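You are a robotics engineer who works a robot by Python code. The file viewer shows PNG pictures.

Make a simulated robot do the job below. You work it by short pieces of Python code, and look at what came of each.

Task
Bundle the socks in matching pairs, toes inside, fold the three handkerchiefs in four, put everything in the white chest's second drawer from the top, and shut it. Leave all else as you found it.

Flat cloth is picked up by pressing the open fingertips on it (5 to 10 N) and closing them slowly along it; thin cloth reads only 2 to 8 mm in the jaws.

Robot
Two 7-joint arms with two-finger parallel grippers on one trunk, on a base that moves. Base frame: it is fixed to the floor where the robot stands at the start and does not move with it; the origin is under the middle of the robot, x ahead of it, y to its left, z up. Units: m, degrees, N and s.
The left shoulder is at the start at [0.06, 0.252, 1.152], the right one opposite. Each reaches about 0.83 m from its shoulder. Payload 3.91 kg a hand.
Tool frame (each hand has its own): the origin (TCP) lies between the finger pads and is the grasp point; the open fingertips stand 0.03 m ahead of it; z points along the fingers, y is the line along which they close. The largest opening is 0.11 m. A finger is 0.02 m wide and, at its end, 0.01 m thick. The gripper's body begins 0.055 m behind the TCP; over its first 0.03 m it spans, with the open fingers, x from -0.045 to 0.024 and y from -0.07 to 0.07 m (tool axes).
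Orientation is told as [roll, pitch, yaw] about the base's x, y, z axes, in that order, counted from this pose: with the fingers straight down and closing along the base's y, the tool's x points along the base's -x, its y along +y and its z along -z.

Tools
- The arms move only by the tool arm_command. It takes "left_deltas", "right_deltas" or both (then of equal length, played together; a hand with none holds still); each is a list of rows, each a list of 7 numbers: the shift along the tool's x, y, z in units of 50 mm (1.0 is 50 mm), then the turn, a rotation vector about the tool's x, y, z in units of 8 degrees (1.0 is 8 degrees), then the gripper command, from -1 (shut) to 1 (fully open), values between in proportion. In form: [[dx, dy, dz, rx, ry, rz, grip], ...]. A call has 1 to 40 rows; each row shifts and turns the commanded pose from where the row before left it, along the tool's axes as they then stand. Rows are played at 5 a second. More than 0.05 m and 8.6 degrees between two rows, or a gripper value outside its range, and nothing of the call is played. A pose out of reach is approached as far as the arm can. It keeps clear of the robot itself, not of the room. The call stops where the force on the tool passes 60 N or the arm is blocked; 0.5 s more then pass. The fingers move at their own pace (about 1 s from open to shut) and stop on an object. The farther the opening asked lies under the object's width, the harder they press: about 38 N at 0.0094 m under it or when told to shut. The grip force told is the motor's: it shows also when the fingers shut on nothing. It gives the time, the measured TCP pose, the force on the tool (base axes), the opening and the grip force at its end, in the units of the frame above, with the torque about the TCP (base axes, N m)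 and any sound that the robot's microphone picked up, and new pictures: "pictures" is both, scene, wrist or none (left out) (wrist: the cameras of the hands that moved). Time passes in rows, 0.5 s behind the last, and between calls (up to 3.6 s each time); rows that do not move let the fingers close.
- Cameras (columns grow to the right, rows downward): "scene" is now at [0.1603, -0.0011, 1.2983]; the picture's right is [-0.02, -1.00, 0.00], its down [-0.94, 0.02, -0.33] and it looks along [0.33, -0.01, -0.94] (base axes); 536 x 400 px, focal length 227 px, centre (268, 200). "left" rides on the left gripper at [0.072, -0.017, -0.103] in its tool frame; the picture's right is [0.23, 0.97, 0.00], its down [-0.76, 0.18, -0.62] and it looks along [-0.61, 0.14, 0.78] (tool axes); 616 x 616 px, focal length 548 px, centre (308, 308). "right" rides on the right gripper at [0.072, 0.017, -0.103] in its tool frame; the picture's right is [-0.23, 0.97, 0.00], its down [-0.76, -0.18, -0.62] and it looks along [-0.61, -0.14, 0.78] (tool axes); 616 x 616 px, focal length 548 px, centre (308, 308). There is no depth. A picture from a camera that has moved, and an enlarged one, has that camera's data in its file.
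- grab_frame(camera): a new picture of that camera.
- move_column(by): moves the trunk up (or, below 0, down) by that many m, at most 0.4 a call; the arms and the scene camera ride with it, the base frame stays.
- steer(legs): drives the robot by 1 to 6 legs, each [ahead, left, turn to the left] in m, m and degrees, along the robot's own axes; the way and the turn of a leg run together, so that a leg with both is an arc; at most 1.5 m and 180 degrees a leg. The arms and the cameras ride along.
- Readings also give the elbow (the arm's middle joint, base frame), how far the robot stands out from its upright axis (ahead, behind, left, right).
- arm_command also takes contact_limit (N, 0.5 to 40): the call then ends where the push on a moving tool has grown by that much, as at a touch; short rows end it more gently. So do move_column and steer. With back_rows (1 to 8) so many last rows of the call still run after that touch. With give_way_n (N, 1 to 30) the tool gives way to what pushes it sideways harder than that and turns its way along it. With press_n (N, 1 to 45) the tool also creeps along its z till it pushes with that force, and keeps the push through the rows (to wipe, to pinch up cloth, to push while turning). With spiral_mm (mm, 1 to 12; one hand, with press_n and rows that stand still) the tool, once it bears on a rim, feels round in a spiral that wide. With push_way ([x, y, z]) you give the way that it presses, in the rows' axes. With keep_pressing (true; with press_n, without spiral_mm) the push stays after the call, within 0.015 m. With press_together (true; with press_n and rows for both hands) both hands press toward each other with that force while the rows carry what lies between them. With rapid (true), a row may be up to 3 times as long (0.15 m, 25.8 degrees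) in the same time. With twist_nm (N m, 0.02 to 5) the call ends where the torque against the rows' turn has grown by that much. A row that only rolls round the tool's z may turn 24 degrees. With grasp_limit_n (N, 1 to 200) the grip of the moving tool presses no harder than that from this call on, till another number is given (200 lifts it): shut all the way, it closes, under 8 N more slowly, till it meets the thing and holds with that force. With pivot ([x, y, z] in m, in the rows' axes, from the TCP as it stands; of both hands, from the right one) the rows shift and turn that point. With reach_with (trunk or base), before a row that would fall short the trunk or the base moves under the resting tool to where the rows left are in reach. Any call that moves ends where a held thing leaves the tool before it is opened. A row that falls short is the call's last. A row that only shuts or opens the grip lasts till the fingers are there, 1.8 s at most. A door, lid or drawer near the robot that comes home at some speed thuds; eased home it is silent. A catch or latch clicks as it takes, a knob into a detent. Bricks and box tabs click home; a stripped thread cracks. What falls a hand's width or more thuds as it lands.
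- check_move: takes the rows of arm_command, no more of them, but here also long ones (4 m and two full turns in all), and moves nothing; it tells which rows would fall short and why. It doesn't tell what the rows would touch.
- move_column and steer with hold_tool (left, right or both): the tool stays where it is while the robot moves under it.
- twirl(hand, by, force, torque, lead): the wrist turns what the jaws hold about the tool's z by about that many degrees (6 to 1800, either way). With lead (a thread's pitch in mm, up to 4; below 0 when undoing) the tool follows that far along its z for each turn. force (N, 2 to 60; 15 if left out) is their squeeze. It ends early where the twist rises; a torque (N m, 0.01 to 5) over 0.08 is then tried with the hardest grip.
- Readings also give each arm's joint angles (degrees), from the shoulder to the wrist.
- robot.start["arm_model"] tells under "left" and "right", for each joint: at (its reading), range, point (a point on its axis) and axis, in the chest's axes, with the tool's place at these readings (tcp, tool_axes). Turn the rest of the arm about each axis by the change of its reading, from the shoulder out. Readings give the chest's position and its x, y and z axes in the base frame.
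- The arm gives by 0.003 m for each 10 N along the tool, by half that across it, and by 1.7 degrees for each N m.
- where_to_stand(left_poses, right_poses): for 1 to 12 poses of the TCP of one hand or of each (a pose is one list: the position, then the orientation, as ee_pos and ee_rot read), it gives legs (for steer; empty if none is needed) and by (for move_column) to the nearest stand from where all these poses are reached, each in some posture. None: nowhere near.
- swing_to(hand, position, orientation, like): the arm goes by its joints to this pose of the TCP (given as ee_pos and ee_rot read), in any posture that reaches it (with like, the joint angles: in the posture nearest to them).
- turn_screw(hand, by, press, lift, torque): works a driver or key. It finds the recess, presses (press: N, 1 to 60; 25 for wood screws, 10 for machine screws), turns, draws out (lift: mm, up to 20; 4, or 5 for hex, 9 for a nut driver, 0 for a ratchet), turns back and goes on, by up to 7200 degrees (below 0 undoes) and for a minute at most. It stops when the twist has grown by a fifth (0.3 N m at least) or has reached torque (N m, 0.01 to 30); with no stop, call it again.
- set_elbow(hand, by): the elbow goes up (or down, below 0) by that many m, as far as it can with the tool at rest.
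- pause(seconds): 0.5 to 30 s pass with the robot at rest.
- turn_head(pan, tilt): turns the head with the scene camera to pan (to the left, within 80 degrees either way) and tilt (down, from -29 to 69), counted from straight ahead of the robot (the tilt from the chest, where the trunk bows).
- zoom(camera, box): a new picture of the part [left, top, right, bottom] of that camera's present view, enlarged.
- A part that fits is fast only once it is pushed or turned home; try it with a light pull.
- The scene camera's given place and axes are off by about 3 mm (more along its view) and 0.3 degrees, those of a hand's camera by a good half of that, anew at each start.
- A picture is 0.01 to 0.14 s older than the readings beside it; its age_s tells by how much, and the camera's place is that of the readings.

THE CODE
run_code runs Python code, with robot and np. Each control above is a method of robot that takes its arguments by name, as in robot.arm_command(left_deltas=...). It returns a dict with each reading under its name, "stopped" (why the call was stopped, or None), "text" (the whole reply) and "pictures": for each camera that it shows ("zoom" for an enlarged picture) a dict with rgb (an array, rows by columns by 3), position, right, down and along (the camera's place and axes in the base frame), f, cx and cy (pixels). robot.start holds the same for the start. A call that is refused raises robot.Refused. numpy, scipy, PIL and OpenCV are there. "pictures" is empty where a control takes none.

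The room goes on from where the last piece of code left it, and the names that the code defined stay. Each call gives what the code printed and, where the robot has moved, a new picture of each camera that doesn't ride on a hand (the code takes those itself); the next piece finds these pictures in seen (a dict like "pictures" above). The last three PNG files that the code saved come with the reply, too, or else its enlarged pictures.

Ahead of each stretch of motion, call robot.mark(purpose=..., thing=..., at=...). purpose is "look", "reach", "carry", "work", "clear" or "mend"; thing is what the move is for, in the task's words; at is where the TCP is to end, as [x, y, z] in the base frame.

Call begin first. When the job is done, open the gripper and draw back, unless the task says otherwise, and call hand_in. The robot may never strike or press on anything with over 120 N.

Request:
begin()

```text
The code runs in /workdir/runs/start0.
clock: 0.0
left_ee_pos: [0.2849, 0.0963, 0.7818]
left_ee_rot: [-0.1, -0.2, 0.0]
left_ft_force: [0.0, 0.0, 0.0]
left_torque: [0.0, 0.0, 0.0]
left_width: 0.11
left_gripper_force: 0.2
left_joint angles: [71.5, 32.2, -84.9, 129.7, 49.2, -98.0, 92.8]
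left_elbow: [0.2771, 0.4039, 0.9481]
right_ee_pos: [0.3442, -0.1272, 0.7634]
right_ee_rot: [-0.1, -0.1, -0.5]
right_ft_force: [0.0, 0.0, 0.0]
right_torque: [0.0, 0.0, 0.0]
right_width: 0.11
right_gripper_force: 0.0
right_joint angles: [65.0, 35.2, -72.7, 120.9, -131.7, 97.1, -102.9]
right_elbow: [0.251, -0.421, 0.9361]
trunk travel left (down, up): [-0.414, 0.1]
robot x, y, heading: [0.0008, -0.0015, -0.1]
stands out: [0.39, 0.28, 0.47, 0.49]
chest position: [0.0419, 0.0001, 1.1607]
chest axes: [[0.9039, 0.0, -0.4278], [0.0, 1.0, 0.0], [0.4278, 0.0, 0.9039]]
head pan, tilt: [-1.1, 70.9]
at 0 s; pictures: scene
```

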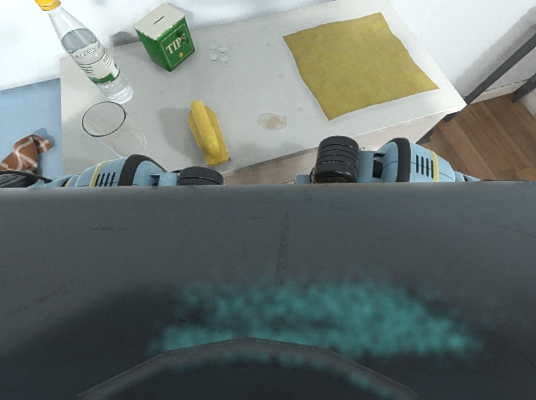

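```python
import json
print({k:(v if k not in('pictures',) else list(v)) for k,v in robot.start.items()})
from PIL import Image
def save(p,name,scale=1):
    im=Image.fromarray(p['rgb'])
    if scale!=1: im=im.resize((int(im.width*scale),int(im.height*scale)),Image.LANCZOS)
    im.save(name)
def cam(p): return {k:(np.round(v,4).tolist() if k!='rgb' else v.shape) for k,v in p.items()}
print(cam(robot.start['pictures']['scene']))
robot.mark(purpose="look",thing="the room: socks, handkerchiefs, white chest",at=[0.2849, 0.0963, 0.7818])
r=robot.turn_head(pan=0,tilt=25)
print(r['text'])
P0=r['pictures']['scene'];save(P0,'a.png',2);print(cam(P0))
```

```text
{'stopped': None, 'text': 'clock: 0.0\nleft_ee_pos: [0.2849, 0.0963, 0.7818]\nleft_ee_rot: [-0.1, -0.2, 0.0]\nleft_ft_force: [0.0, 0.0, 0.0]\nleft_torque: [0.0, 0.0, 0.0]\nleft_width: 0.11\nleft_gripper_force: 0.2\nleft_joint angles: [71.5, 32.2, -84.9, 129.7, 49.2, -98.0, 92.8]\nleft_elbow: [0.2771, 0.4039, 0.9481]\nright_ee_pos: [0.3442, -0.1272, 0.7634]\nright_ee_rot: [-0.1, -0.1, -0.5]\nright_ft_force: [0.0, 0.0, 0.0]\nright_torque: [0.0, 0.0, 0.0]\nright_width: 0.11\nright_gripper_force: 0.0\nright_joint angles: [65.0, 35.2, -72.7, 120.9, -131.7, 97.1, -102.9]\nright_elbow: [0.251, -0.421, 0.9361]\ntrunk travel left (down, up): [-0.414, 0.1]\nrobot x, y, heading: [0.0008, -0.0015, -0.1]\nstands out: [0.39, 0.28, 0.47, 0.49]\nchest position: [0.0419, 0.0001, 1.1607]\nchest axes: [[0.9039, 0.0, -0.4278], [0.0, 1.0, 0.0], [0.4278, 0.0, 0.9039]]\nhead pan, tilt: [-1.1, 70.9]', 'clock': 0.0, 'left_ee_pos': [0.2849, 0.0963, 0.7818], 'left_ee_rot': [-0.1, -0.2, 0.0], 'left_ft_force': [0.0, 0.0, 0.0], 'left_torque': [0.0, 0.0, 0.0], 'left_width': 0.11, 'left_gripper_force': 0.2, 'left_joint angles': [71.5, 32.2, -84.9, 129.7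, 49.2, -98.0, 92.8], 'left_elbow': [0.2771, 0.4039, 0.9481], 'right_ee_pos': [0.3442, -0.1272, 0.7634], 'right_ee_rot': [-0.1, -0.1, -0.5], 'right_ft_force': [0.0, 0.0, 0.0], 'right_torque': [0.0, 0.0, 0.0], 'right_width': 0.11, 'right_gripper_force': 0.0, 'right_joint angles': [65.0, 35.2, -72.7, 120.9, -131.7, 97.1, -102.9], 'right_elbow': [0.251, -0.421, 0.9361], 'trunk travel left (down, up)': [-0.414, 0.1], 'robot x, y, heading': [0.0008, -0.0015, -0.1], 'stands out': [0.39, 0.28, 0.47, 0.49], 'chest position': [0.0419, 0.0001, 1.1607], 'chest axes': [[0.9039, 0.0, -0.4278], [0.0, 1.0, 0.0], [0.4278, 0.0, 0.9039]], 'head pan, tilt': [-1.1, 70.9], 'pictures': ['scene', 'right', 'left'], 'arm_model': {'left': {'at': [71.53, 32.2, -84.94, 129.73, 49.2, -98.03, 92.83], 'range': [[-66.0, 170.0], [-23.0, 147.0], [-147.0, 147.0], [2.0, 144.0], [-164.0, 164.0], [-115.0, 115.0], [-172.0, 172.0]], 'point': [[0.02, 0.182, 0.0], [0.02, 0.252, 0.0], [0.1001, 0.3052, -0.0268], [0.3031, 0.404, -0.0918], [0.3215, 0.303, -0.0891], [0.2997, 0.0964, -0.0669], [0.3234, 0.0963, -0.1165]], 'axis': [[0.0, -1.0, 0.0], [0.3168, 0.0, 0.9485], [-0.8026, -0.5328, 0.2681], [-0.2711, -0.0746, -0.9597], [0.1043, 0.9888, -0.1064], [-0.9015, 0.0489, -0.43], [-0.4304, 0.0013, 0.9026]], 'slides': [False, False, False, False, False, False, False], 'tcp': [0.3815, 0.0961, -0.2384], 'tool_axes': [[-0.9026, -0.0006, -0.4304], [0.0, 1.0, -0.0014], [0.4304, -0.0013, -0.9026]]}, 'right': {'at': [65.02, 35.23, -72.71, 120.89, -131.72, 97.1, -102.9], 'range': [[-66.0, 170.0], [-23.0, 147.0], [-147.0, 147.0], [2.0, 144.0], [-164.0, 164.0], [-115.0, 115.0], [-172.0, 172.0]], 'point': [[0.02, -0.182, 0.0], [0.02, -0.252, 0.0], [0.0939, -0.3096, -0.0344], [0.2852, -0.4206, -0.1137], [0.3292, -0.3285, -0.1015], [0.3618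, -0.1268, -0.0579], [0.3854, -0.127, -0.1076]], 'axis': [[0.0, -1.0, 0.0], [-0.4223, 0.0, -0.9065], [0.7404, -0.5769, -0.3449], [0.2478, -0.2427, 0.9379], [0.1561, 0.9655, 0.2086], [-0.8786, 0.2322, -0.4173], [0.4285, -0.0021, -0.9035]], 'slides': [False, False, False, False, False, False, False], 'tcp': [0.4432, -0.1273, -0.2296], 'tool_axes': [[-0.9035, 0.0091, -0.4285], [0.0092, 1.0, 0.002], [0.4285, -0.0021, -0.9035]]}}}
{'position': [0.1603, -0.0011, 1.2983], 'right': [-0.0198, -0.9998, 0.0], 'down': [-0.9446, 0.0187, -0.3277], 'along': [0.3276, -0.0065, -0.9448], 'f': 226.8, 'cx': 268.0, 'cy': 200.0, 'age_s': 0.051, 'rgb': (400, 536, 3)}
clock: 1.5
left_ee_pos: [0.2849, 0.0963, 0.7818]
left_ee_rot: [-0.1, -0.2, 0.0]
left_ft_force: [0.0, 0.0, 0.0]
left_torque: [0.01, -0.01, -0.01]
left_width: 0.11
left_gripper_force: 0.0
left_joint angles: [71.5, 32.2, -84.9, 129.7, 49.2, -98.0, 92.8]
left_elbow: [0.2771, 0.4039, 0.9481]
right_ee_pos: [0.3442, -0.1272, 0.7634]
right_ee_rot: [-0.1, -0.1, -0.5]
right_ft_force: [0.1, -0.2, 0.1]
right_torque: [0.03, 0.01, 0.0]
right_width: 0.11
right_gripper_force: 0.0
right_joint angles: [65.0, 35.2, -72.7, 120.9, -131.7, 97.1, -102.9]
right_elbow: [0.251, -0.421, 0.9361]
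trunk travel left (down, up): [-0.414, 0.1]
robot x, y, heading: [0.0008, -0.0015, -0.1]
stands out: [0.39, 0.28, 0.47, 0.49]
chest position: [0.0419, 0.0001, 1.1607]
chest axes: [[0.9039, 0.0, -0.4278], [0.0, 1.0, 0.0], [0.4278, 0.0, 0.9039]]
head pan, tilt: [0.0, 25.1]
{'position': [0.1993, 0.0, 1.3597], 'right': [0.0003, -1.0, 0.0], 'down': [-0.4236, -0.0001, -0.9058], 'along': [0.9058, 0.0002, -0.4236], 'f': 226.8, 'cx': 268.0, 'cy': 200.0, 'age_s': 0.052, 'rgb': (400, 536, 3)}
at 2 s; pictures: scene, a.png
```

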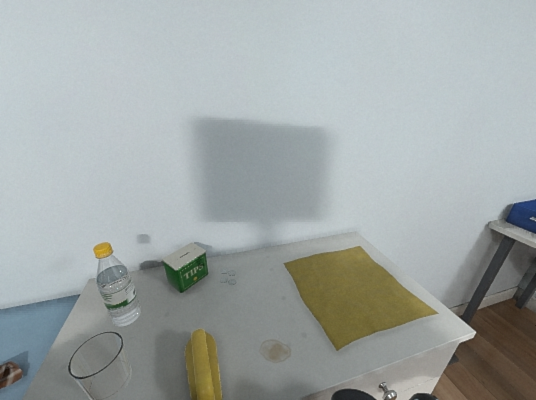

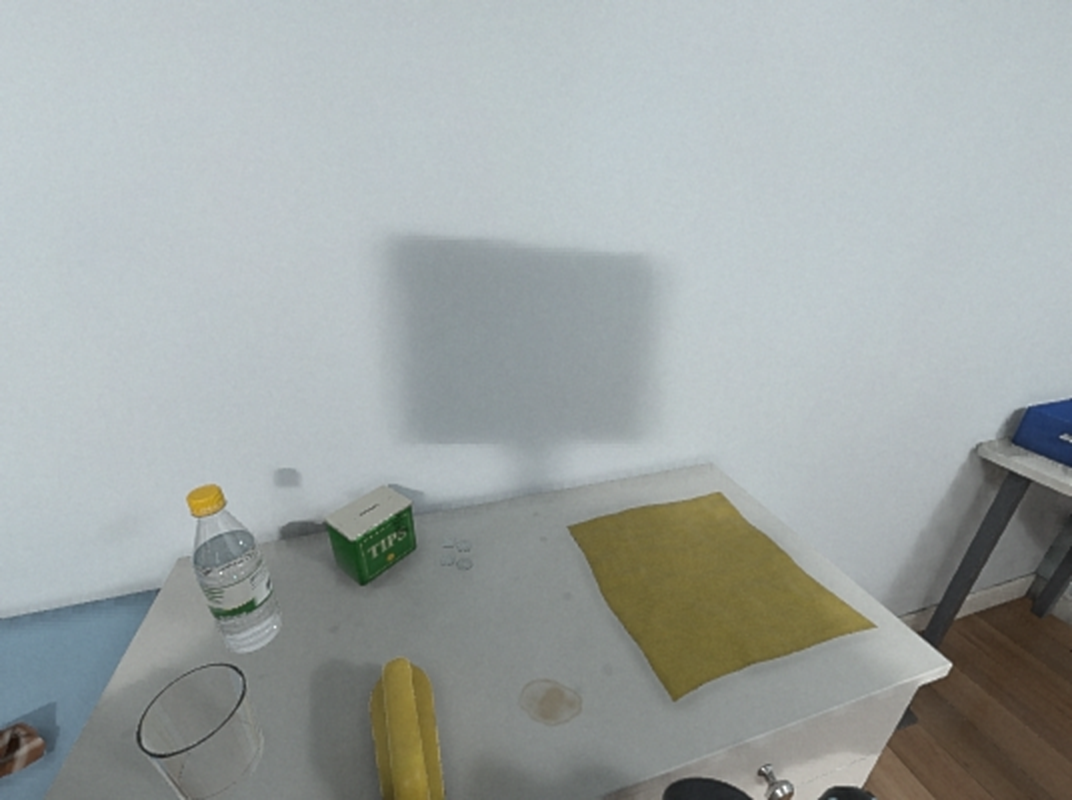

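```python
robot.mark(purpose="look",thing="socks and handkerchiefs",at=[0.2849, 0.0963, 0.7818])
r=robot.turn_head(pan=55,tilt=35)
P1=r['pictures']['scene'];save(P1,'a.png',2);print(cam(P1))
for c in ['left','right']:
    p=robot.grab_frame(camera=c)['pictures'][c]; save(p,c+'.png'); print(cam(p))
```

```text
{'position': [0.1576, 0.0721, 1.3439], 'right': [0.8197, -0.5728, 0.0], 'down': [-0.329, -0.4708, -0.8186], 'along': [0.4689, 0.671, -0.5744], 'f': 226.8, 'cx': 268.0, 'cy': 200.0, 'age_s': 0.029, 'rgb': (400, 536, 3)}
{'position': [0.2121, 0.0799, 0.8842], 'right': [-0.2268, 0.9739, -0.0006], 'down': [0.7594, 0.1772, 0.6261], 'along': [0.6098, 0.1416, -0.7797], 'f': 548.4, 'cx': 308.0, 'cy': 308.0, 'age_s': 0.05, 'rgb': (616, 616, 3)}
{'position': [0.2724, -0.1103, 0.8664], 'right': [0.237, 0.9715, 0.0], 'down': [0.7587, -0.1851, 0.6246], 'along': [0.6068, -0.148, -0.7809], 'f': 548.4, 'cx': 308.0, 'cy': 308.0, 'age_s': 0.053, 'rgb': (616, 616, 3)}
at 3 s; pictures: scene, a.png, left.png, right.png
```

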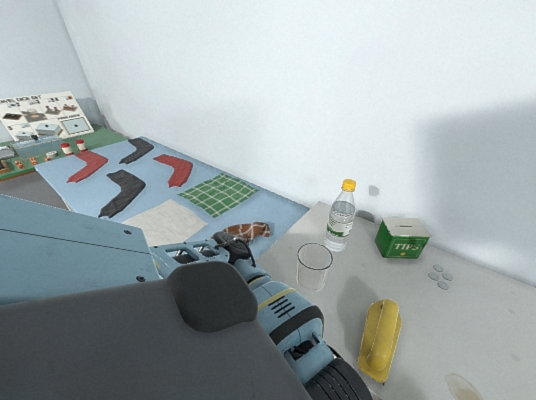

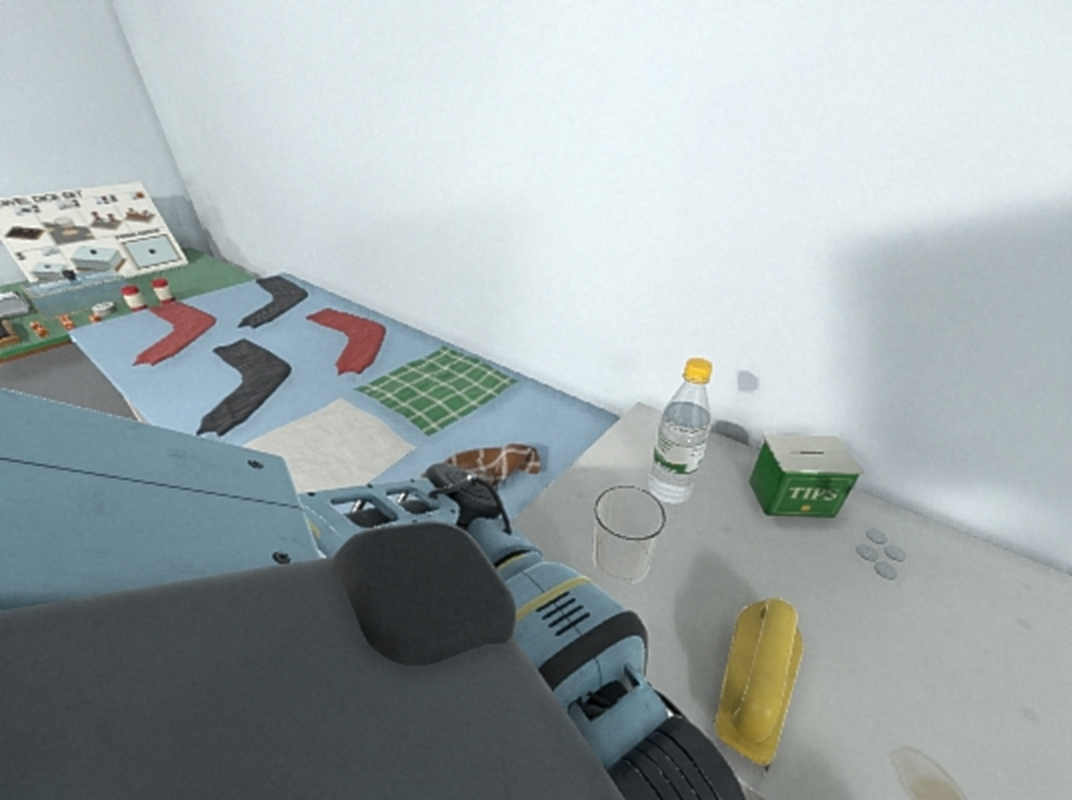

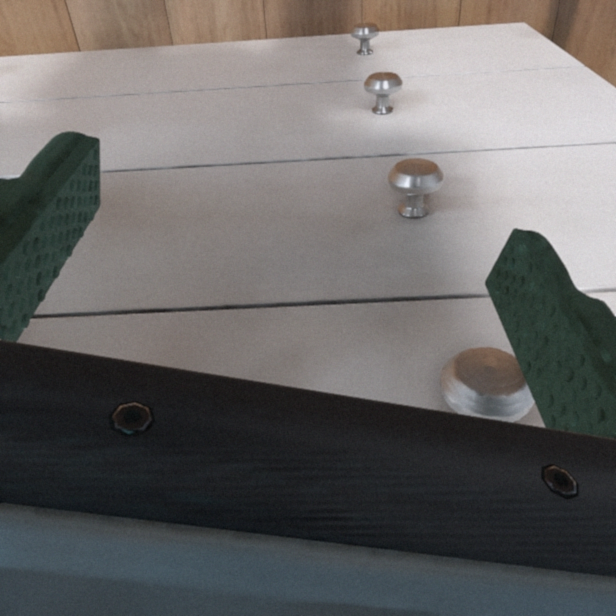

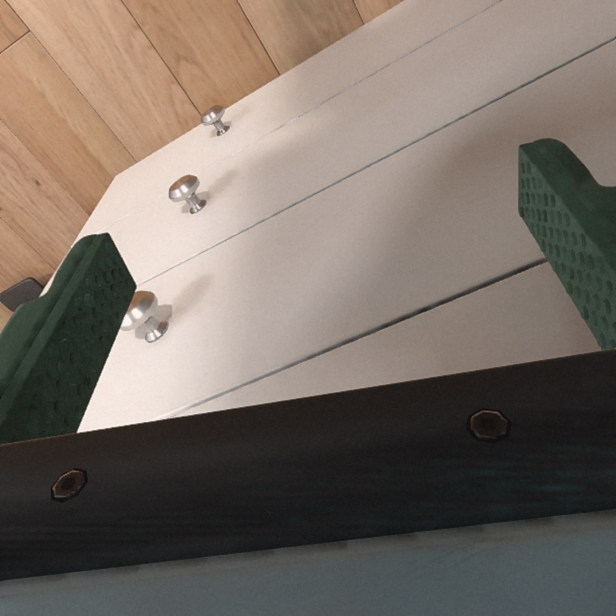

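```python
z=robot.zoom(camera='scene',box=[20,120,170,232])['pictures']['zoom'];save(z,'a.png');print(cam(z))
z=robot.zoom(camera='scene',box=[110,160,290,295])['pictures']['zoom'];save(z,'b.png');print(cam(z))
z=robot.zoom(camera='scene',box=[0,80,130,180])['pictures']['zoom'];save(z,'c.png');print(cam(z))
```

```text
{'position': [0.1576, 0.0721, 1.3439], 'right': [0.8197, -0.5728, 0.0], 'down': [-0.329, -0.4708, -0.8186], 'along': [0.4689, 0.671, -0.5744], 'f': 810.0, 'cx': 885.9, 'cy': 285.7, 'age_s': 0.029, 'rgb': (400, 536, 3)}
{'position': [0.1576, 0.0721, 1.3439], 'right': [0.8197, -0.5728, 0.0], 'down': [-0.329, -0.4708, -0.8186], 'along': [0.4689, 0.671, -0.5744], 'f': 672.0, 'cx': 469.5, 'cy': 118.5, 'age_s': 0.029, 'rgb': (400, 536, 3)}
{'position': [0.1576, 0.0721, 1.3439], 'right': [0.8197, -0.5728, 0.0], 'down': [-0.329, -0.4708, -0.8186], 'along': [0.4689, 0.671, -0.5744], 'f': 907.2, 'cx': 1072.0, 'cy': 480.0, 'age_s': 0.029, 'rgb': (400, 536, 3)}
at 3 s; pictures: a.png, b.png, c.png
```

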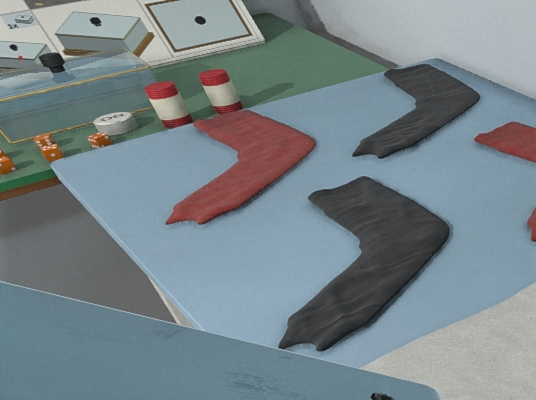

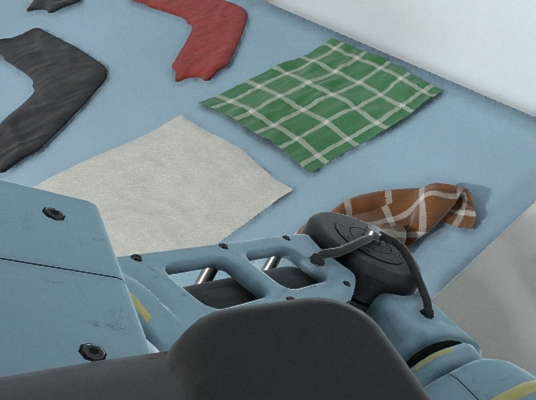

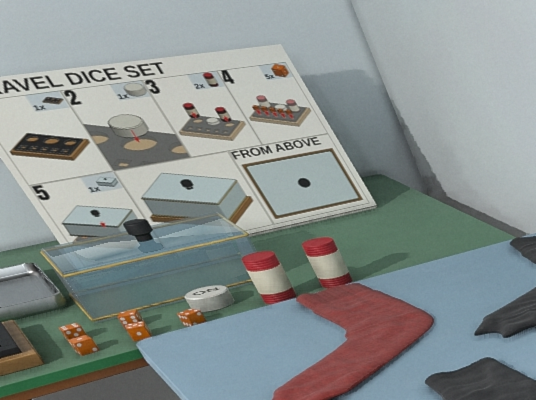

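```python
r=robot.turn_head(pan=80,tilt=25)
P2=r['pictures']['scene'];save(P2,'a.png',2);print(cam(P2))
r=robot.turn_head(pan=-70,tilt=30)
P3=r['pictures']['scene'];save(P3,'b.png',2);print(cam(P3))
```

```text
{'position': [0.1231, 0.0907, 1.3598], 'right': [0.985, -0.1723, 0.0], 'down': [-0.0728, -0.4163, -0.9063], 'along': [0.1562, 0.8928, -0.4226], 'f': 226.8, 'cx': 268.0, 'cy': 200.0, 'age_s': 0.056, 'rgb': (400, 536, 3)}
{'position': [0.1382, -0.085, 1.3517], 'right': [-0.9394, -0.343, 0.0], 'down': [-0.1719, 0.4709, -0.8653], 'along': [0.2968, -0.8128, -0.5013], 'f': 226.8, 'cx': 268.0, 'cy': 200.0, 'age_s': 0.046, 'rgb': (400, 536, 3)}
at 7 s; pictures: scene, a.png, b.png
```

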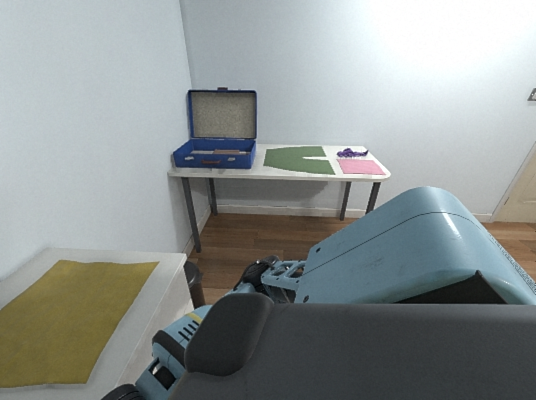

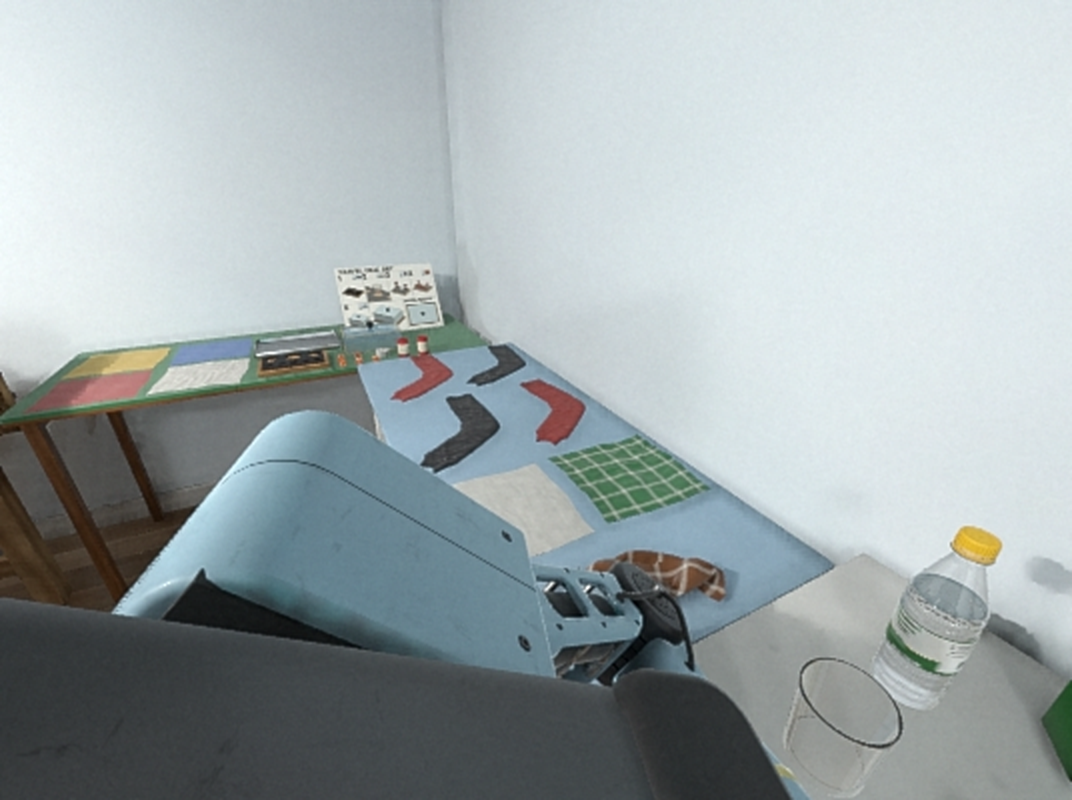

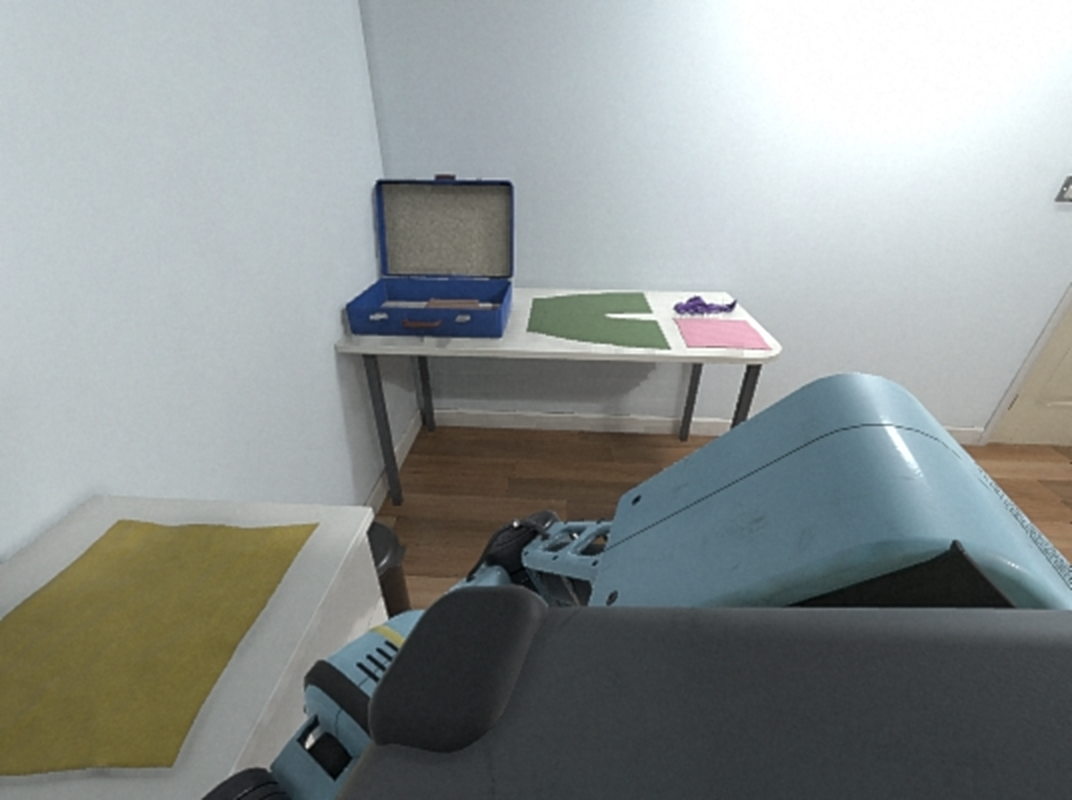

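```python
def ray(p,u,v):
    d=np.array(p['along'])+np.array(p['right'])*(u-p['cx'])/p['f']+np.array(p['down'])*(v-p['cy'])/p['f']
    return np.array(p['position'],float),d/np.linalg.norm(d)
def onz(p,u,v,z):
    o,d=ray(p,u,v); return o+d*(z-o[2])/d[2]
def tri(*obs):
    A=np.zeros((3,3));b=np.zeros(3)
    for p,u,v in obs:
        o,d=ray(p,u,v);M=np.eye(3)-np.outer(d,d);A+=M;b+=M@o
    x=np.linalg.solve(A,b)
    return x,[round(float(np.linalg.norm(np.cross(x-ray(*o)[0],ray(*o)[1]))),4) for o in obs]
def proj(p,X):
    d=np.array(X,float)-np.array(p['position']);z=d@np.array(p['along'])
    return np.array([p['cx']+p['f']*(d@np.array(p['right']))/z,p['cy']+p['f']*(d@np.array(p['down']))/z])
np.set_printoptions(precision=4,suppress=True)
S=robot.start['pictures']['scene']
print('yellow corners')
print(tri((S,283,37),(P0,284,263.5)))
print(tri((S,381,12.5),(P0,360.5,246),(P3,59.5,260)))
print(tri((S,439,88),(P0,438,313),(P3,159,262)))
print(tri((S,329,120),(P0,337.5,350),(P3,87,383)))
print('chest front right', tri((S,466,105),(P0,475.5,333),(P3,186,254)))
print('chest back left', tri((S,61,58),(P0,90,279),(P1,319.5,201),(P2,431,277)))
print('green corners',tri((P1,214.5,217.5),(P2,305,261)),tri((P1,259,190),(P2,355,244)))
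```

```text
yellow corners
(array([ 0.774 , -0.0525,  0.8653]), [0.0011, 0.0011])
(array([ 0.8471, -0.3233,  0.8815]), [0.0042, 0.0019, 0.005])
(array([ 0.5866, -0.4187,  0.874 ]), [0.0031, 0.002, 0.0041])
(array([ 0.5026, -0.1484,  0.8666]), [0.0009, 0.0014, 0.0023])
chest front right (array([ 0.5432, -0.479 ,  0.8638]), [0.0025, 0.0029, 0.0046])
chest back left (array([0.6988, 0.5177, 0.8676]), [0.0048, 0.0041, 0.0017, 0.0065])
green corners (array([0.3491, 0.6622, 0.8545]), [0.0006, 0.0006]) (array([0.5971, 0.7697, 0.8167]), [0.0017, 0.0017])
at 7 s; pictures: none, as the robot has not moved
```

```python
zc=0.867
for n,(p,u,v) in dict(FR=(S,466,105),FR0=(P0,475.5,333),F1=(S,222,175),F2=(S,315,148),BR=(P0,357,231.5),BL=(P0,90,279),BL1=(P1,319.5,201),L2=(S,63,175),L3=(P1,258,263)).items():
    print(n,onz(p,u,v,zc))
for zt in (0.70,0.75,0.8):
    print(zt)
    for n,(p,u,v) in dict(farback=(P1,141,136.5),farback2=(P2,255,171),farfront=(P1,35,165),farfront2=(P2,179,182),wallpt=(P1,308,208),wallpt2=(P2,417,283),g1=(P1,214.5,217.5),g2=(P1,259,190),g3=(P1,223,173),g4=(P1,177,194.5)).items():
        print('  ',n,onz(p,u,v,zt))
L0=robot.start['pictures']['left'];R0=robot.start['pictures']['right']
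z=robot.zoom(camera='scene',box=[120,230,240,320])['pictures']['zoom'];save(z,'a.png');
```

```text
FR [ 0.5374 -0.4749  0.867 ]
FR0 [ 0.5387 -0.472   0.867 ]
F1 [0.3671 0.0911 0.867 ]
F2 [ 0.4281 -0.1092  0.867 ]
BR [ 0.959  -0.3517  0.867 ]
BL [0.7046 0.5233 0.867 ]
BL1 [0.6969 0.5167 0.867 ]
L2 [0.3737 0.4238 0.867 ]
L3 [0.3606 0.4084 0.867 ]
0.7
   farback [0.3479 2.1678 0.7   ]
   farback2 [0.3577 2.147  0.7   ]
   farfront [-0.3058  1.9864  0.7   ]
   farfront2 [-0.2994  1.9599  0.7   ]
   wallpt [0.8    0.6627 0.7   ]
   wallpt2 [0.8025 0.6394 0.7   ]
   g1 [0.4102 0.8495 0.7   ]
   g2 [0.6969 0.9267 0.7   ]
   g3 [0.6239 1.2071 0.7   ]
   g4 [0.3294 1.1313 0.7   ]
0.75
   farback [0.3331 2.0051 0.75  ]
   farback2 [0.3399 1.9912 0.75  ]
   farfront [-0.2698  1.8378  0.75  ]
   farfront2 [-0.2674  1.8183  0.75  ]
   wallpt [0.7501 0.6169 0.75  ]
   wallpt2 [0.751  0.5978 0.75  ]
   g1 [0.3906 0.7892 0.75  ]
   g2 [0.655  0.8604 0.75  ]
   g3 [0.5877 1.1189 0.75  ]
   g4 [0.3161 1.0491 0.75  ]
0.8
   farback [0.3183 1.8424 0.8   ]
   farback2 [0.3221 1.8354 0.8   ]
   farfront [-0.2338  1.6891  0.8   ]
   farfront2 [-0.2354  1.6766  0.8   ]
   wallpt [0.7002 0.571  0.8   ]
   wallpt2 [0.6995 0.5562 0.8   ]
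   g1 [0.371  0.7288 0.8   ]
   g2 [0.6132 0.794  0.8   ]
   g3 [0.5515 1.0308 0.8   ]
   g4 [0.3027 0.9668 0.8   ]
at 7 s; pictures: a.png
```

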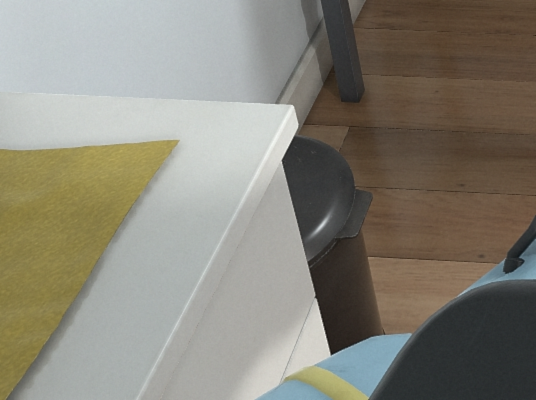

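```python
from scipy.spatial.transform import Rotation as Rot, Slerp
TH=np.radians(16.8)
def mkW(th):
    global TH,RW
    TH=th; RW=Rot.from_euler('z',TH).as_matrix()
mkW(TH)
def W(p): return RW.T@np.array(p,float)      # base -> wall
def B(p): return RW@np.array(p,float)        # wall -> base
R00=np.diag([-1.,1,-1])
def rpy2R(r): return Rot.from_euler('xyz',r,degrees=True).as_matrix()@R00
def R2rpy(R): return Rot.from_matrix(R@R00).as_euler('xyz',degrees=True)
for n,(p,u,v,z) in dict(woodleg=(P2,30,298,0),gleg=(P2,78,259,0),gleg2=(P2,62,297,0),gfrontL=(P2,0,212,0.75),gfrontR=(P2,178,184,0.75),wallfloor=(P3,205,207,0),door=(P3,492,222,0),bin=(P3,195,275,0.3)).items():
    print(n,W(onz(p,u,v,z)))
def ona(p,u,v,a):
    o,d=ray(p,u,v);o=W(o);d=W(d);return o+d*(a-o[0])/d[0]
for a in (0.385,0.395,0.405):
    print(a,'L knob bases',[ona(L0,*q,a) for q in [(414,211),(383,110),(365,52)]])
    print(a,'R knob bases',[ona(R0,*q,a) for q in [(154,333),(196,207),(221,130)]])
    print('gaps L',[ona(L0,*q,a) for q in [(40,316),(490,295),(105,172),(600,144),(300,86)]])
    print('gaps R',[ona(R0,*q,a) for q in [(545,261),(200,405),(600,45),(150,279)]])
    print('bottom',ona(L0,525,23,a),ona(R0,115,176,a))
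save(robot.grab_frame(camera='left')['pictures']['left'],'a.png')
Image.fromarray(P2['rgb'][150:330,0:240]).resize((1200,900),Image.LANCZOS).save('a.png')
```

```text
woodleg [-0.8777  1.9189  0.    ]
gleg [-0.6616  2.2985  0.    ]
gleg2 [-0.6698  1.8244  0.    ]
gfrontL [-0.7085  1.763   0.75  ]
gfrontR [0.2572 1.7763 0.75  ]
wallfloor [ 0.9415 -2.2529  0.    ]
door [-2.0626 -2.1342  0.    ]
bin [ 0.5901 -1.0296  0.3   ]
0.385 L knob bases [array([0.385 , 0.0664, 0.601 ]), array([0.385 , 0.0665, 0.4311]), array([0.385 , 0.0663, 0.2494])]
0.385 R knob bases [array([ 0.385 , -0.3957,  0.5908]), array([ 0.385 , -0.3955,  0.416 ]), array([ 0.385 , -0.3965,  0.2245])]
gaps L [array([ 0.385 , -0.1238,  0.6819]), array([0.385 , 0.089 , 0.6831]), array([ 0.385 , -0.1396,  0.5203]), array([0.385 , 0.2036, 0.5238]), array([ 0.385 , -0.0028,  0.3529])]
gaps R [array([ 0.385 , -0.1644,  0.6803]), array([ 0.385 , -0.3404,  0.6786]), array([ 0.385 , -0.0777,  0.5192]), array([ 0.385 , -0.4228,  0.5098])]
bottom [0.385  0.2608 0.1701] [ 0.385  -0.5991  0.1304]
0.395 L knob bases [array([0.395 , 0.0696, 0.5832]), array([0.395 , 0.0697, 0.4026]), array([0.395 , 0.0695, 0.2094])]
0.395 R knob bases [array([ 0.395 , -0.4092,  0.5732]), array([ 0.395 , -0.409 ,  0.3872]), array([ 0.395 , -0.41  ,  0.1834])]
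gaps L [array([ 0.395 , -0.1325,  0.6691]), array([0.395 , 0.0937, 0.6704]), array([ 0.395 , -0.1494,  0.4974]), array([0.395 , 0.2154, 0.5011]), array([ 0.395 , -0.004 ,  0.3194])]
gaps R [array([ 0.395 , -0.1631,  0.6684]), array([ 0.395 , -0.3503,  0.6665]), array([ 0.395 , -0.0709,  0.497 ]), array([ 0.395 , -0.4381,  0.4869])]
bottom [0.395  0.2762 0.1251] [ 0.395  -0.6257  0.0832]
0.405 L knob bases [array([0.405 , 0.0728, 0.5654]), array([0.405 , 0.0729, 0.3741]), array([0.405 , 0.0728, 0.1695])]
0.405 R knob bases [array([ 0.405 , -0.4228,  0.5555]), array([ 0.405 , -0.4225,  0.3583]), array([ 0.405 , -0.4236,  0.1422])]
gaps L [array([ 0.405 , -0.1413,  0.6564]), array([0.405 , 0.0983, 0.6578]), array([ 0.405 , -0.1591,  0.4745]), array([0.405 , 0.2273, 0.4784]), array([ 0.405 , -0.0051,  0.286 ])]
gaps R [array([ 0.405 , -0.1619,  0.6564]), array([ 0.405 , -0.3603,  0.6545]), array([ 0.405 , -0.064 ,  0.4747]), array([ 0.405 , -0.4534,  0.4641])]
bottom [0.405  0.2917 0.0802] [ 0.405  -0.6523  0.0361]
at 7 s; pictures: a.png
```

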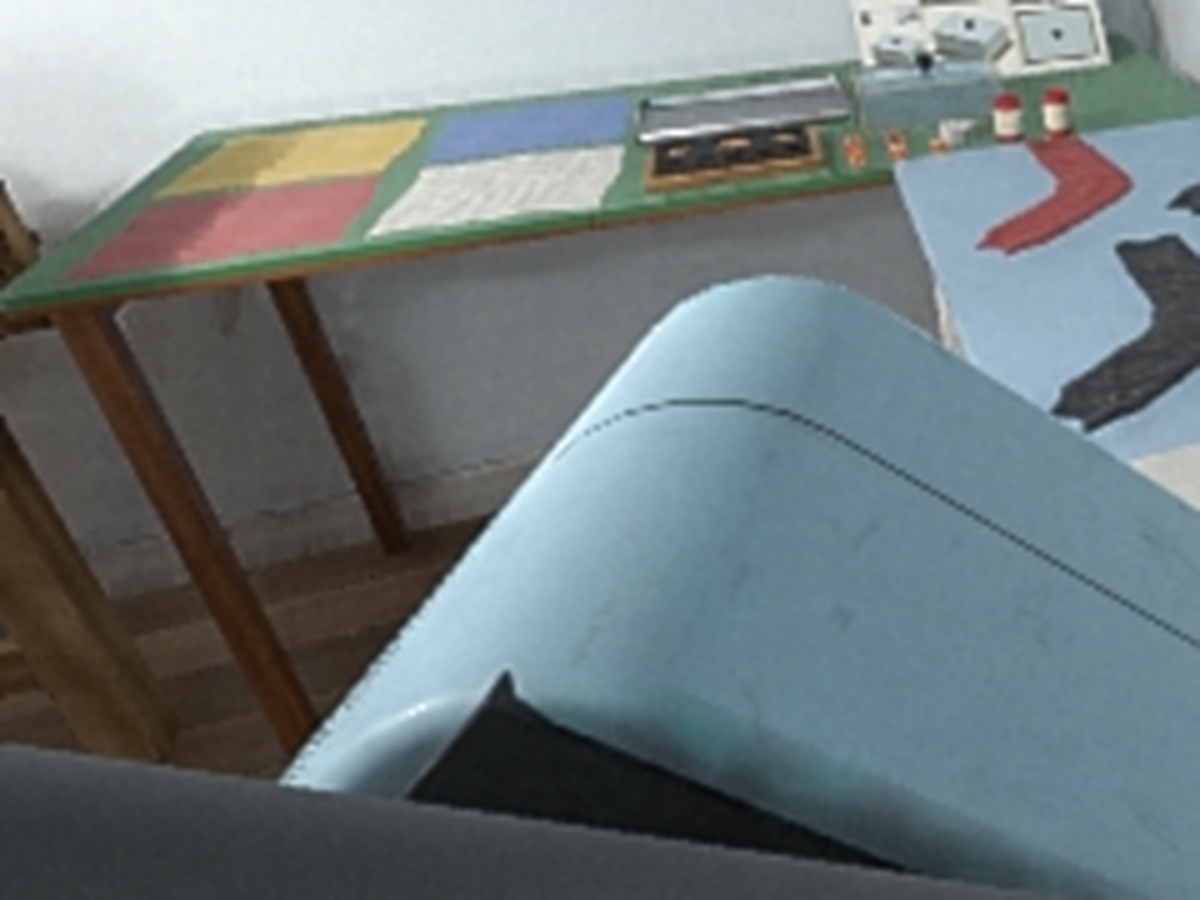

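```python
ST=dict(r); GR={'left':1.0,'right':1.0}
def upd(r):
    for k,v in r.items():
        if k!='pictures': ST[k]=v
    return r
def cur(h): return W(ST[h+'_ee_pos']), RW.T@rpy2R(ST[h+'_ee_rot'])
def O(yaw=0,pitch=0,roll=0): return rpy2R([roll,pitch,yaw])   # in wall frame
def g_of(w): return float(np.clip(w/0.055-1,-1,1))
def seg_n(p0,R0,p1,R1,step,ang):
    return max(1,int(np.ceil(max(np.linalg.norm(p1-p0)/step,np.degrees(Rot.from_matrix(R0.T@R1).magnitude())/ang)-1e-6)))
def poses2rows(p,R,poses):
    rows=[]
    for (q,Q,g) in poses:
        rows.append([*(R.T@(q-p)/0.05),*(Rot.from_matrix(R.T@Q).as_rotvec(degrees=True)/8),float(g)])
        p,R=q,Q
    return [[float(x) for x in r_] for r_ in rows]
def plan(wps,step=0.045,ang=8.0):
    """wps: {hand:[(pos|None,R|None,grip|None[,step]),...]} equal lengths; returns rows per hand"""
    st={h:(*cur(h),GR[h]) for h in wps}; start=dict(st); out={h:[] for h in wps}
    for i in range(len(next(iter(wps.values())))):
        tg={};n=1
        for h in wps:
            w=wps[h][i];p0,R0,g0=st[h]
            p1=p0 if w[0] is None else np.array(w[0],float);R1=R0 if w[1] is None else w[1];g1=g0 if w[2] is None else w[2]
            s=w[3] if len(w)>3 else step
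            tg[h]=(p1,R1,g1); n=max(n,seg_n(p0,R0,p1,R1,s,ang))
        for h in wps:
            p0,R0,g0=st[h];p1,R1,g1=tg[h];rv=Rot.from_matrix(R0.T@R1).as_rotvec()
            for k in range(1,n+1):
                t=k/n; out[h].append((p0+(p1-p0)*t,R0@Rot.from_rotvec(rv*t).as_matrix(),g0+(g1-g0)*t))
            st[h]=tg[h]
    return {h+'_deltas':poses2rows(start[h][0],start[h][1],out[h]) for h in wps}
def brief(r,hs=('left','right')):
    s=f"t={r.get('clock')} stopped={r.get('stopped')}"
    for h in hs:
        p,R=cur(h); s+=f"\n  {h}: W{np.round(p,4)} rpy{np.round(R2rpy(R),1)} F{ST[h+'_ft_force']} w={ST[h+'_width']} gf={ST[h+'_gripper_force']} q={ST[h+'_joint angles']} elb{np.round(W(ST[h+'_elbow']),2)}"
    known=set(robot.start.keys())
    extra=[l for l in r['text'].split('\n') if l.split(':')[0] not in known]
    print(s,*extra,sep='\n  ')
def run(rows,pictures='none',quiet=False,**kw):
    r=upd(robot.arm_command(**rows,pictures=pictures,**kw))
    for k,v in rows.items(): GR[k.split('_')[0]]=v[-1][6]
    if not quiet: brief(r,[k.split('_')[0] for k in rows])
    return r
def go(wps,step=0.045,ang=8.0,**kw): return run(plan(wps,step,ang),**kw)
def chk(wps,step=0.045,ang=8.0):
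    r=robot.check_move(**plan(wps,step,ang)); print(r['text']); return r
def mark(purpose,thing,atW): robot.mark(purpose=purpose,thing=thing,at=[float(x) for x in B(atW)])
def rob():
    x,y,h=ST['robot x, y, heading']; return W([x,y,0])[:2],h-np.degrees(TH)
def legto(a,b,hd=0):
    (a0,b0),h0=rob(); d=Rot.from_euler('z',-h0,degrees=True).apply([a-a0,b-b0,0]); return [float(d[0]),float(d[1]),float(hd-h0)]
print(cur('left'),cur('right'),rob())
wp={'left':[(W([0.27,0.11,0.90]),None,None),(W([0.29,0.30,0.98]),None,None)],'right':[(W([0.32,-0.15,0.89]),None,None),(W([0.29,-0.30,0.98]),None,None)]}
print(W([0.29,0.30,0.98]))
chk(wp)
```

```text
(array([0.3006, 0.0098, 0.7818]), array([[-0.9573,  0.289 ,  0.0028],
       [ 0.289 ,  0.9573, -0.0027],
       [-0.0035, -0.0017, -1.    ]])) (array([ 0.2927, -0.2213,  0.7634]), array([[-0.9548,  0.2974,  0.0011],
       [ 0.2974,  0.9548, -0.0022],
       [-0.0017, -0.0017, -1.    ]])) (array([ 0.0003, -0.0017]), np.float64(-16.900000000000002))
[0.3643 0.2034 0.98  ]
left hand would fall short: row 4, 5, 6, 7, 8 (row 4: joint 4 at its end (1 is at the shoulder); short by 0.032 m and 0.0 degrees; the last pose is in reach with the trunk moved by 0.05 m; with reach_with the robot looks for a place from which the rows are in reach)
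right hand would fall short: row 6, 7, 8 (row 6: joint 4 at its end (1 is at the shoulder); short by 0.036 m and 0.0 degrees; the last pose is in reach with the trunk moved by 0.05 m; with reach_with the robot looks for a place from which the rows are in reach)
at 7 s; pictures: scene
```

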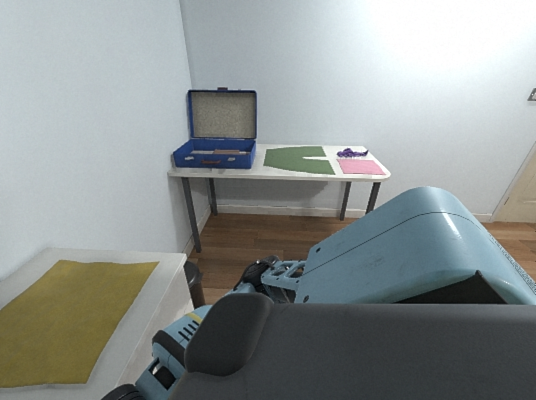

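```python
mark("reach","socks",[0.05,1.1,0.78])
r=upd(robot.turn_head(pan=0,tilt=40))
r=upd(robot.steer(legs=[[-0.25,0.0,16.9],[0.0,0.95,0]]))
brief(r);print(rob(),ST['stands out'])
Q0=r['pictures']['scene'];save(Q0,'a.png',2);print(cam(Q0))
```

```text
t=19.1 stopped=None
  left: W[0.0334 1.0956 0.7818] rpy[-0.1 -0.2  0.4] F[-0.2, 0.0, -0.1] w=0.11 gf=0.0 q=[71.5, 32.2, -84.9, 129.7, 49.2, -98.0, 92.8] elb[0.02 1.4  0.95]
  right: W[0.0941 0.8726 0.7634] rpy[-0.1 -0.1 -0.2] F[0.3, 0.0, -0.4] w=0.11 gf=0.0 q=[65.0, 35.2, -72.7, 120.9, -131.7, 97.1, -102.9] elb[0.   0.58 0.94]
(array([-0.2494,  1.0006]), np.float64(0.3000000000000007)) [0.39, 0.28, 0.47, 0.49]
{'position': [-0.3448, 0.9395, 1.3364], 'right': [0.2954, -0.9554, 0.0001], 'down': [-0.6143, -0.19, -0.7658], 'along': [0.7317, 0.2262, -0.643], 'f': 226.8, 'cx': 268.0, 'cy': 200.0, 'age_s': 0.043, 'rgb': (400, 536, 3)}
at 19 s; pictures: scene, a.png
```

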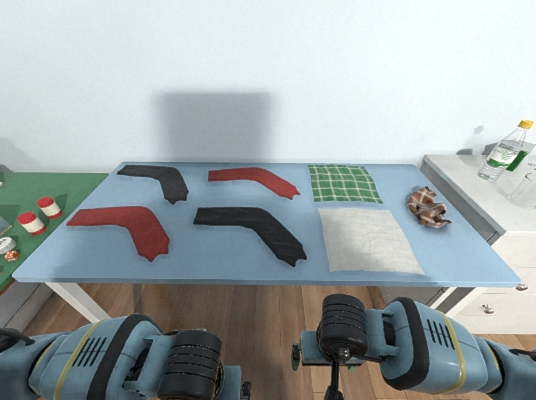

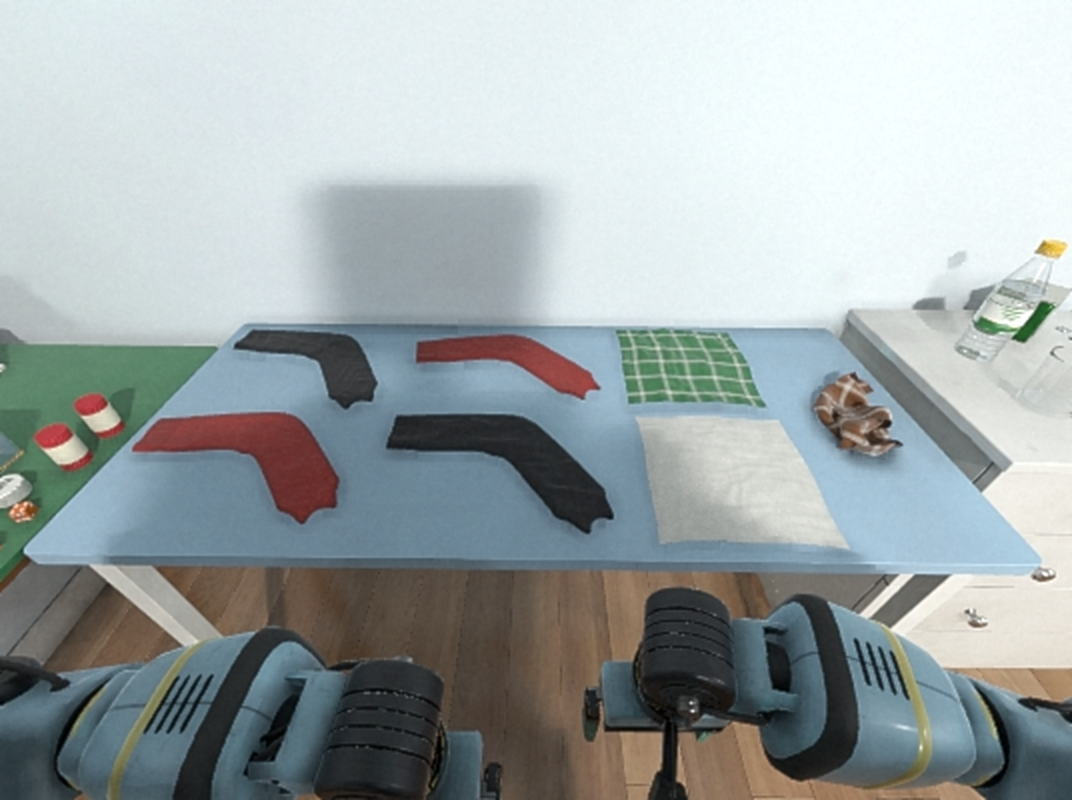

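```python
Z1=robot.zoom(camera='scene',box=[55,150,205,270])['pictures']['zoom'];save(Z1,'a.png',2)
Z2=robot.zoom(camera='scene',box=[180,155,330,275])['pictures']['zoom'];save(Z2,'b.png',2)
Z3=robot.zoom(camera='scene',box=[295,155,465,283])['pictures']['zoom'];save(Z3,'c.png',2)
for o in [((Q0,382.5,203),(P1,214.5,217.5),(P2,305,261)),((Q0,364,166.5),(P1,259,190),(P2,355,244)),((Q0,308,165),(P1,223,173),(P2,320,217)),((Q0,313.5,201.5),(P1,177,194.5),(P2,275,229.5)),((Q0,12,275),(P1,35,165),(P2,179,182))]:
    x,e=tri(*o);print(W(x),e)
```

```text
[0.5665 0.5881 0.7995] [0.0003, 0.0024, 0.0025]
[0.8112 0.5784 0.8025] [0.0003, 0.0016, 0.0019]
[0.8251 0.8249 0.801 ] [0.0001, 0.001, 0.001]
[0.5725 0.8363 0.7974] [0.0023, 0.0044, 0.005]
[0.2622 1.6682 0.8045] [0.0027, 0.0015, 0.0043]
at 19 s; pictures: a.png, b.png, c.png
```

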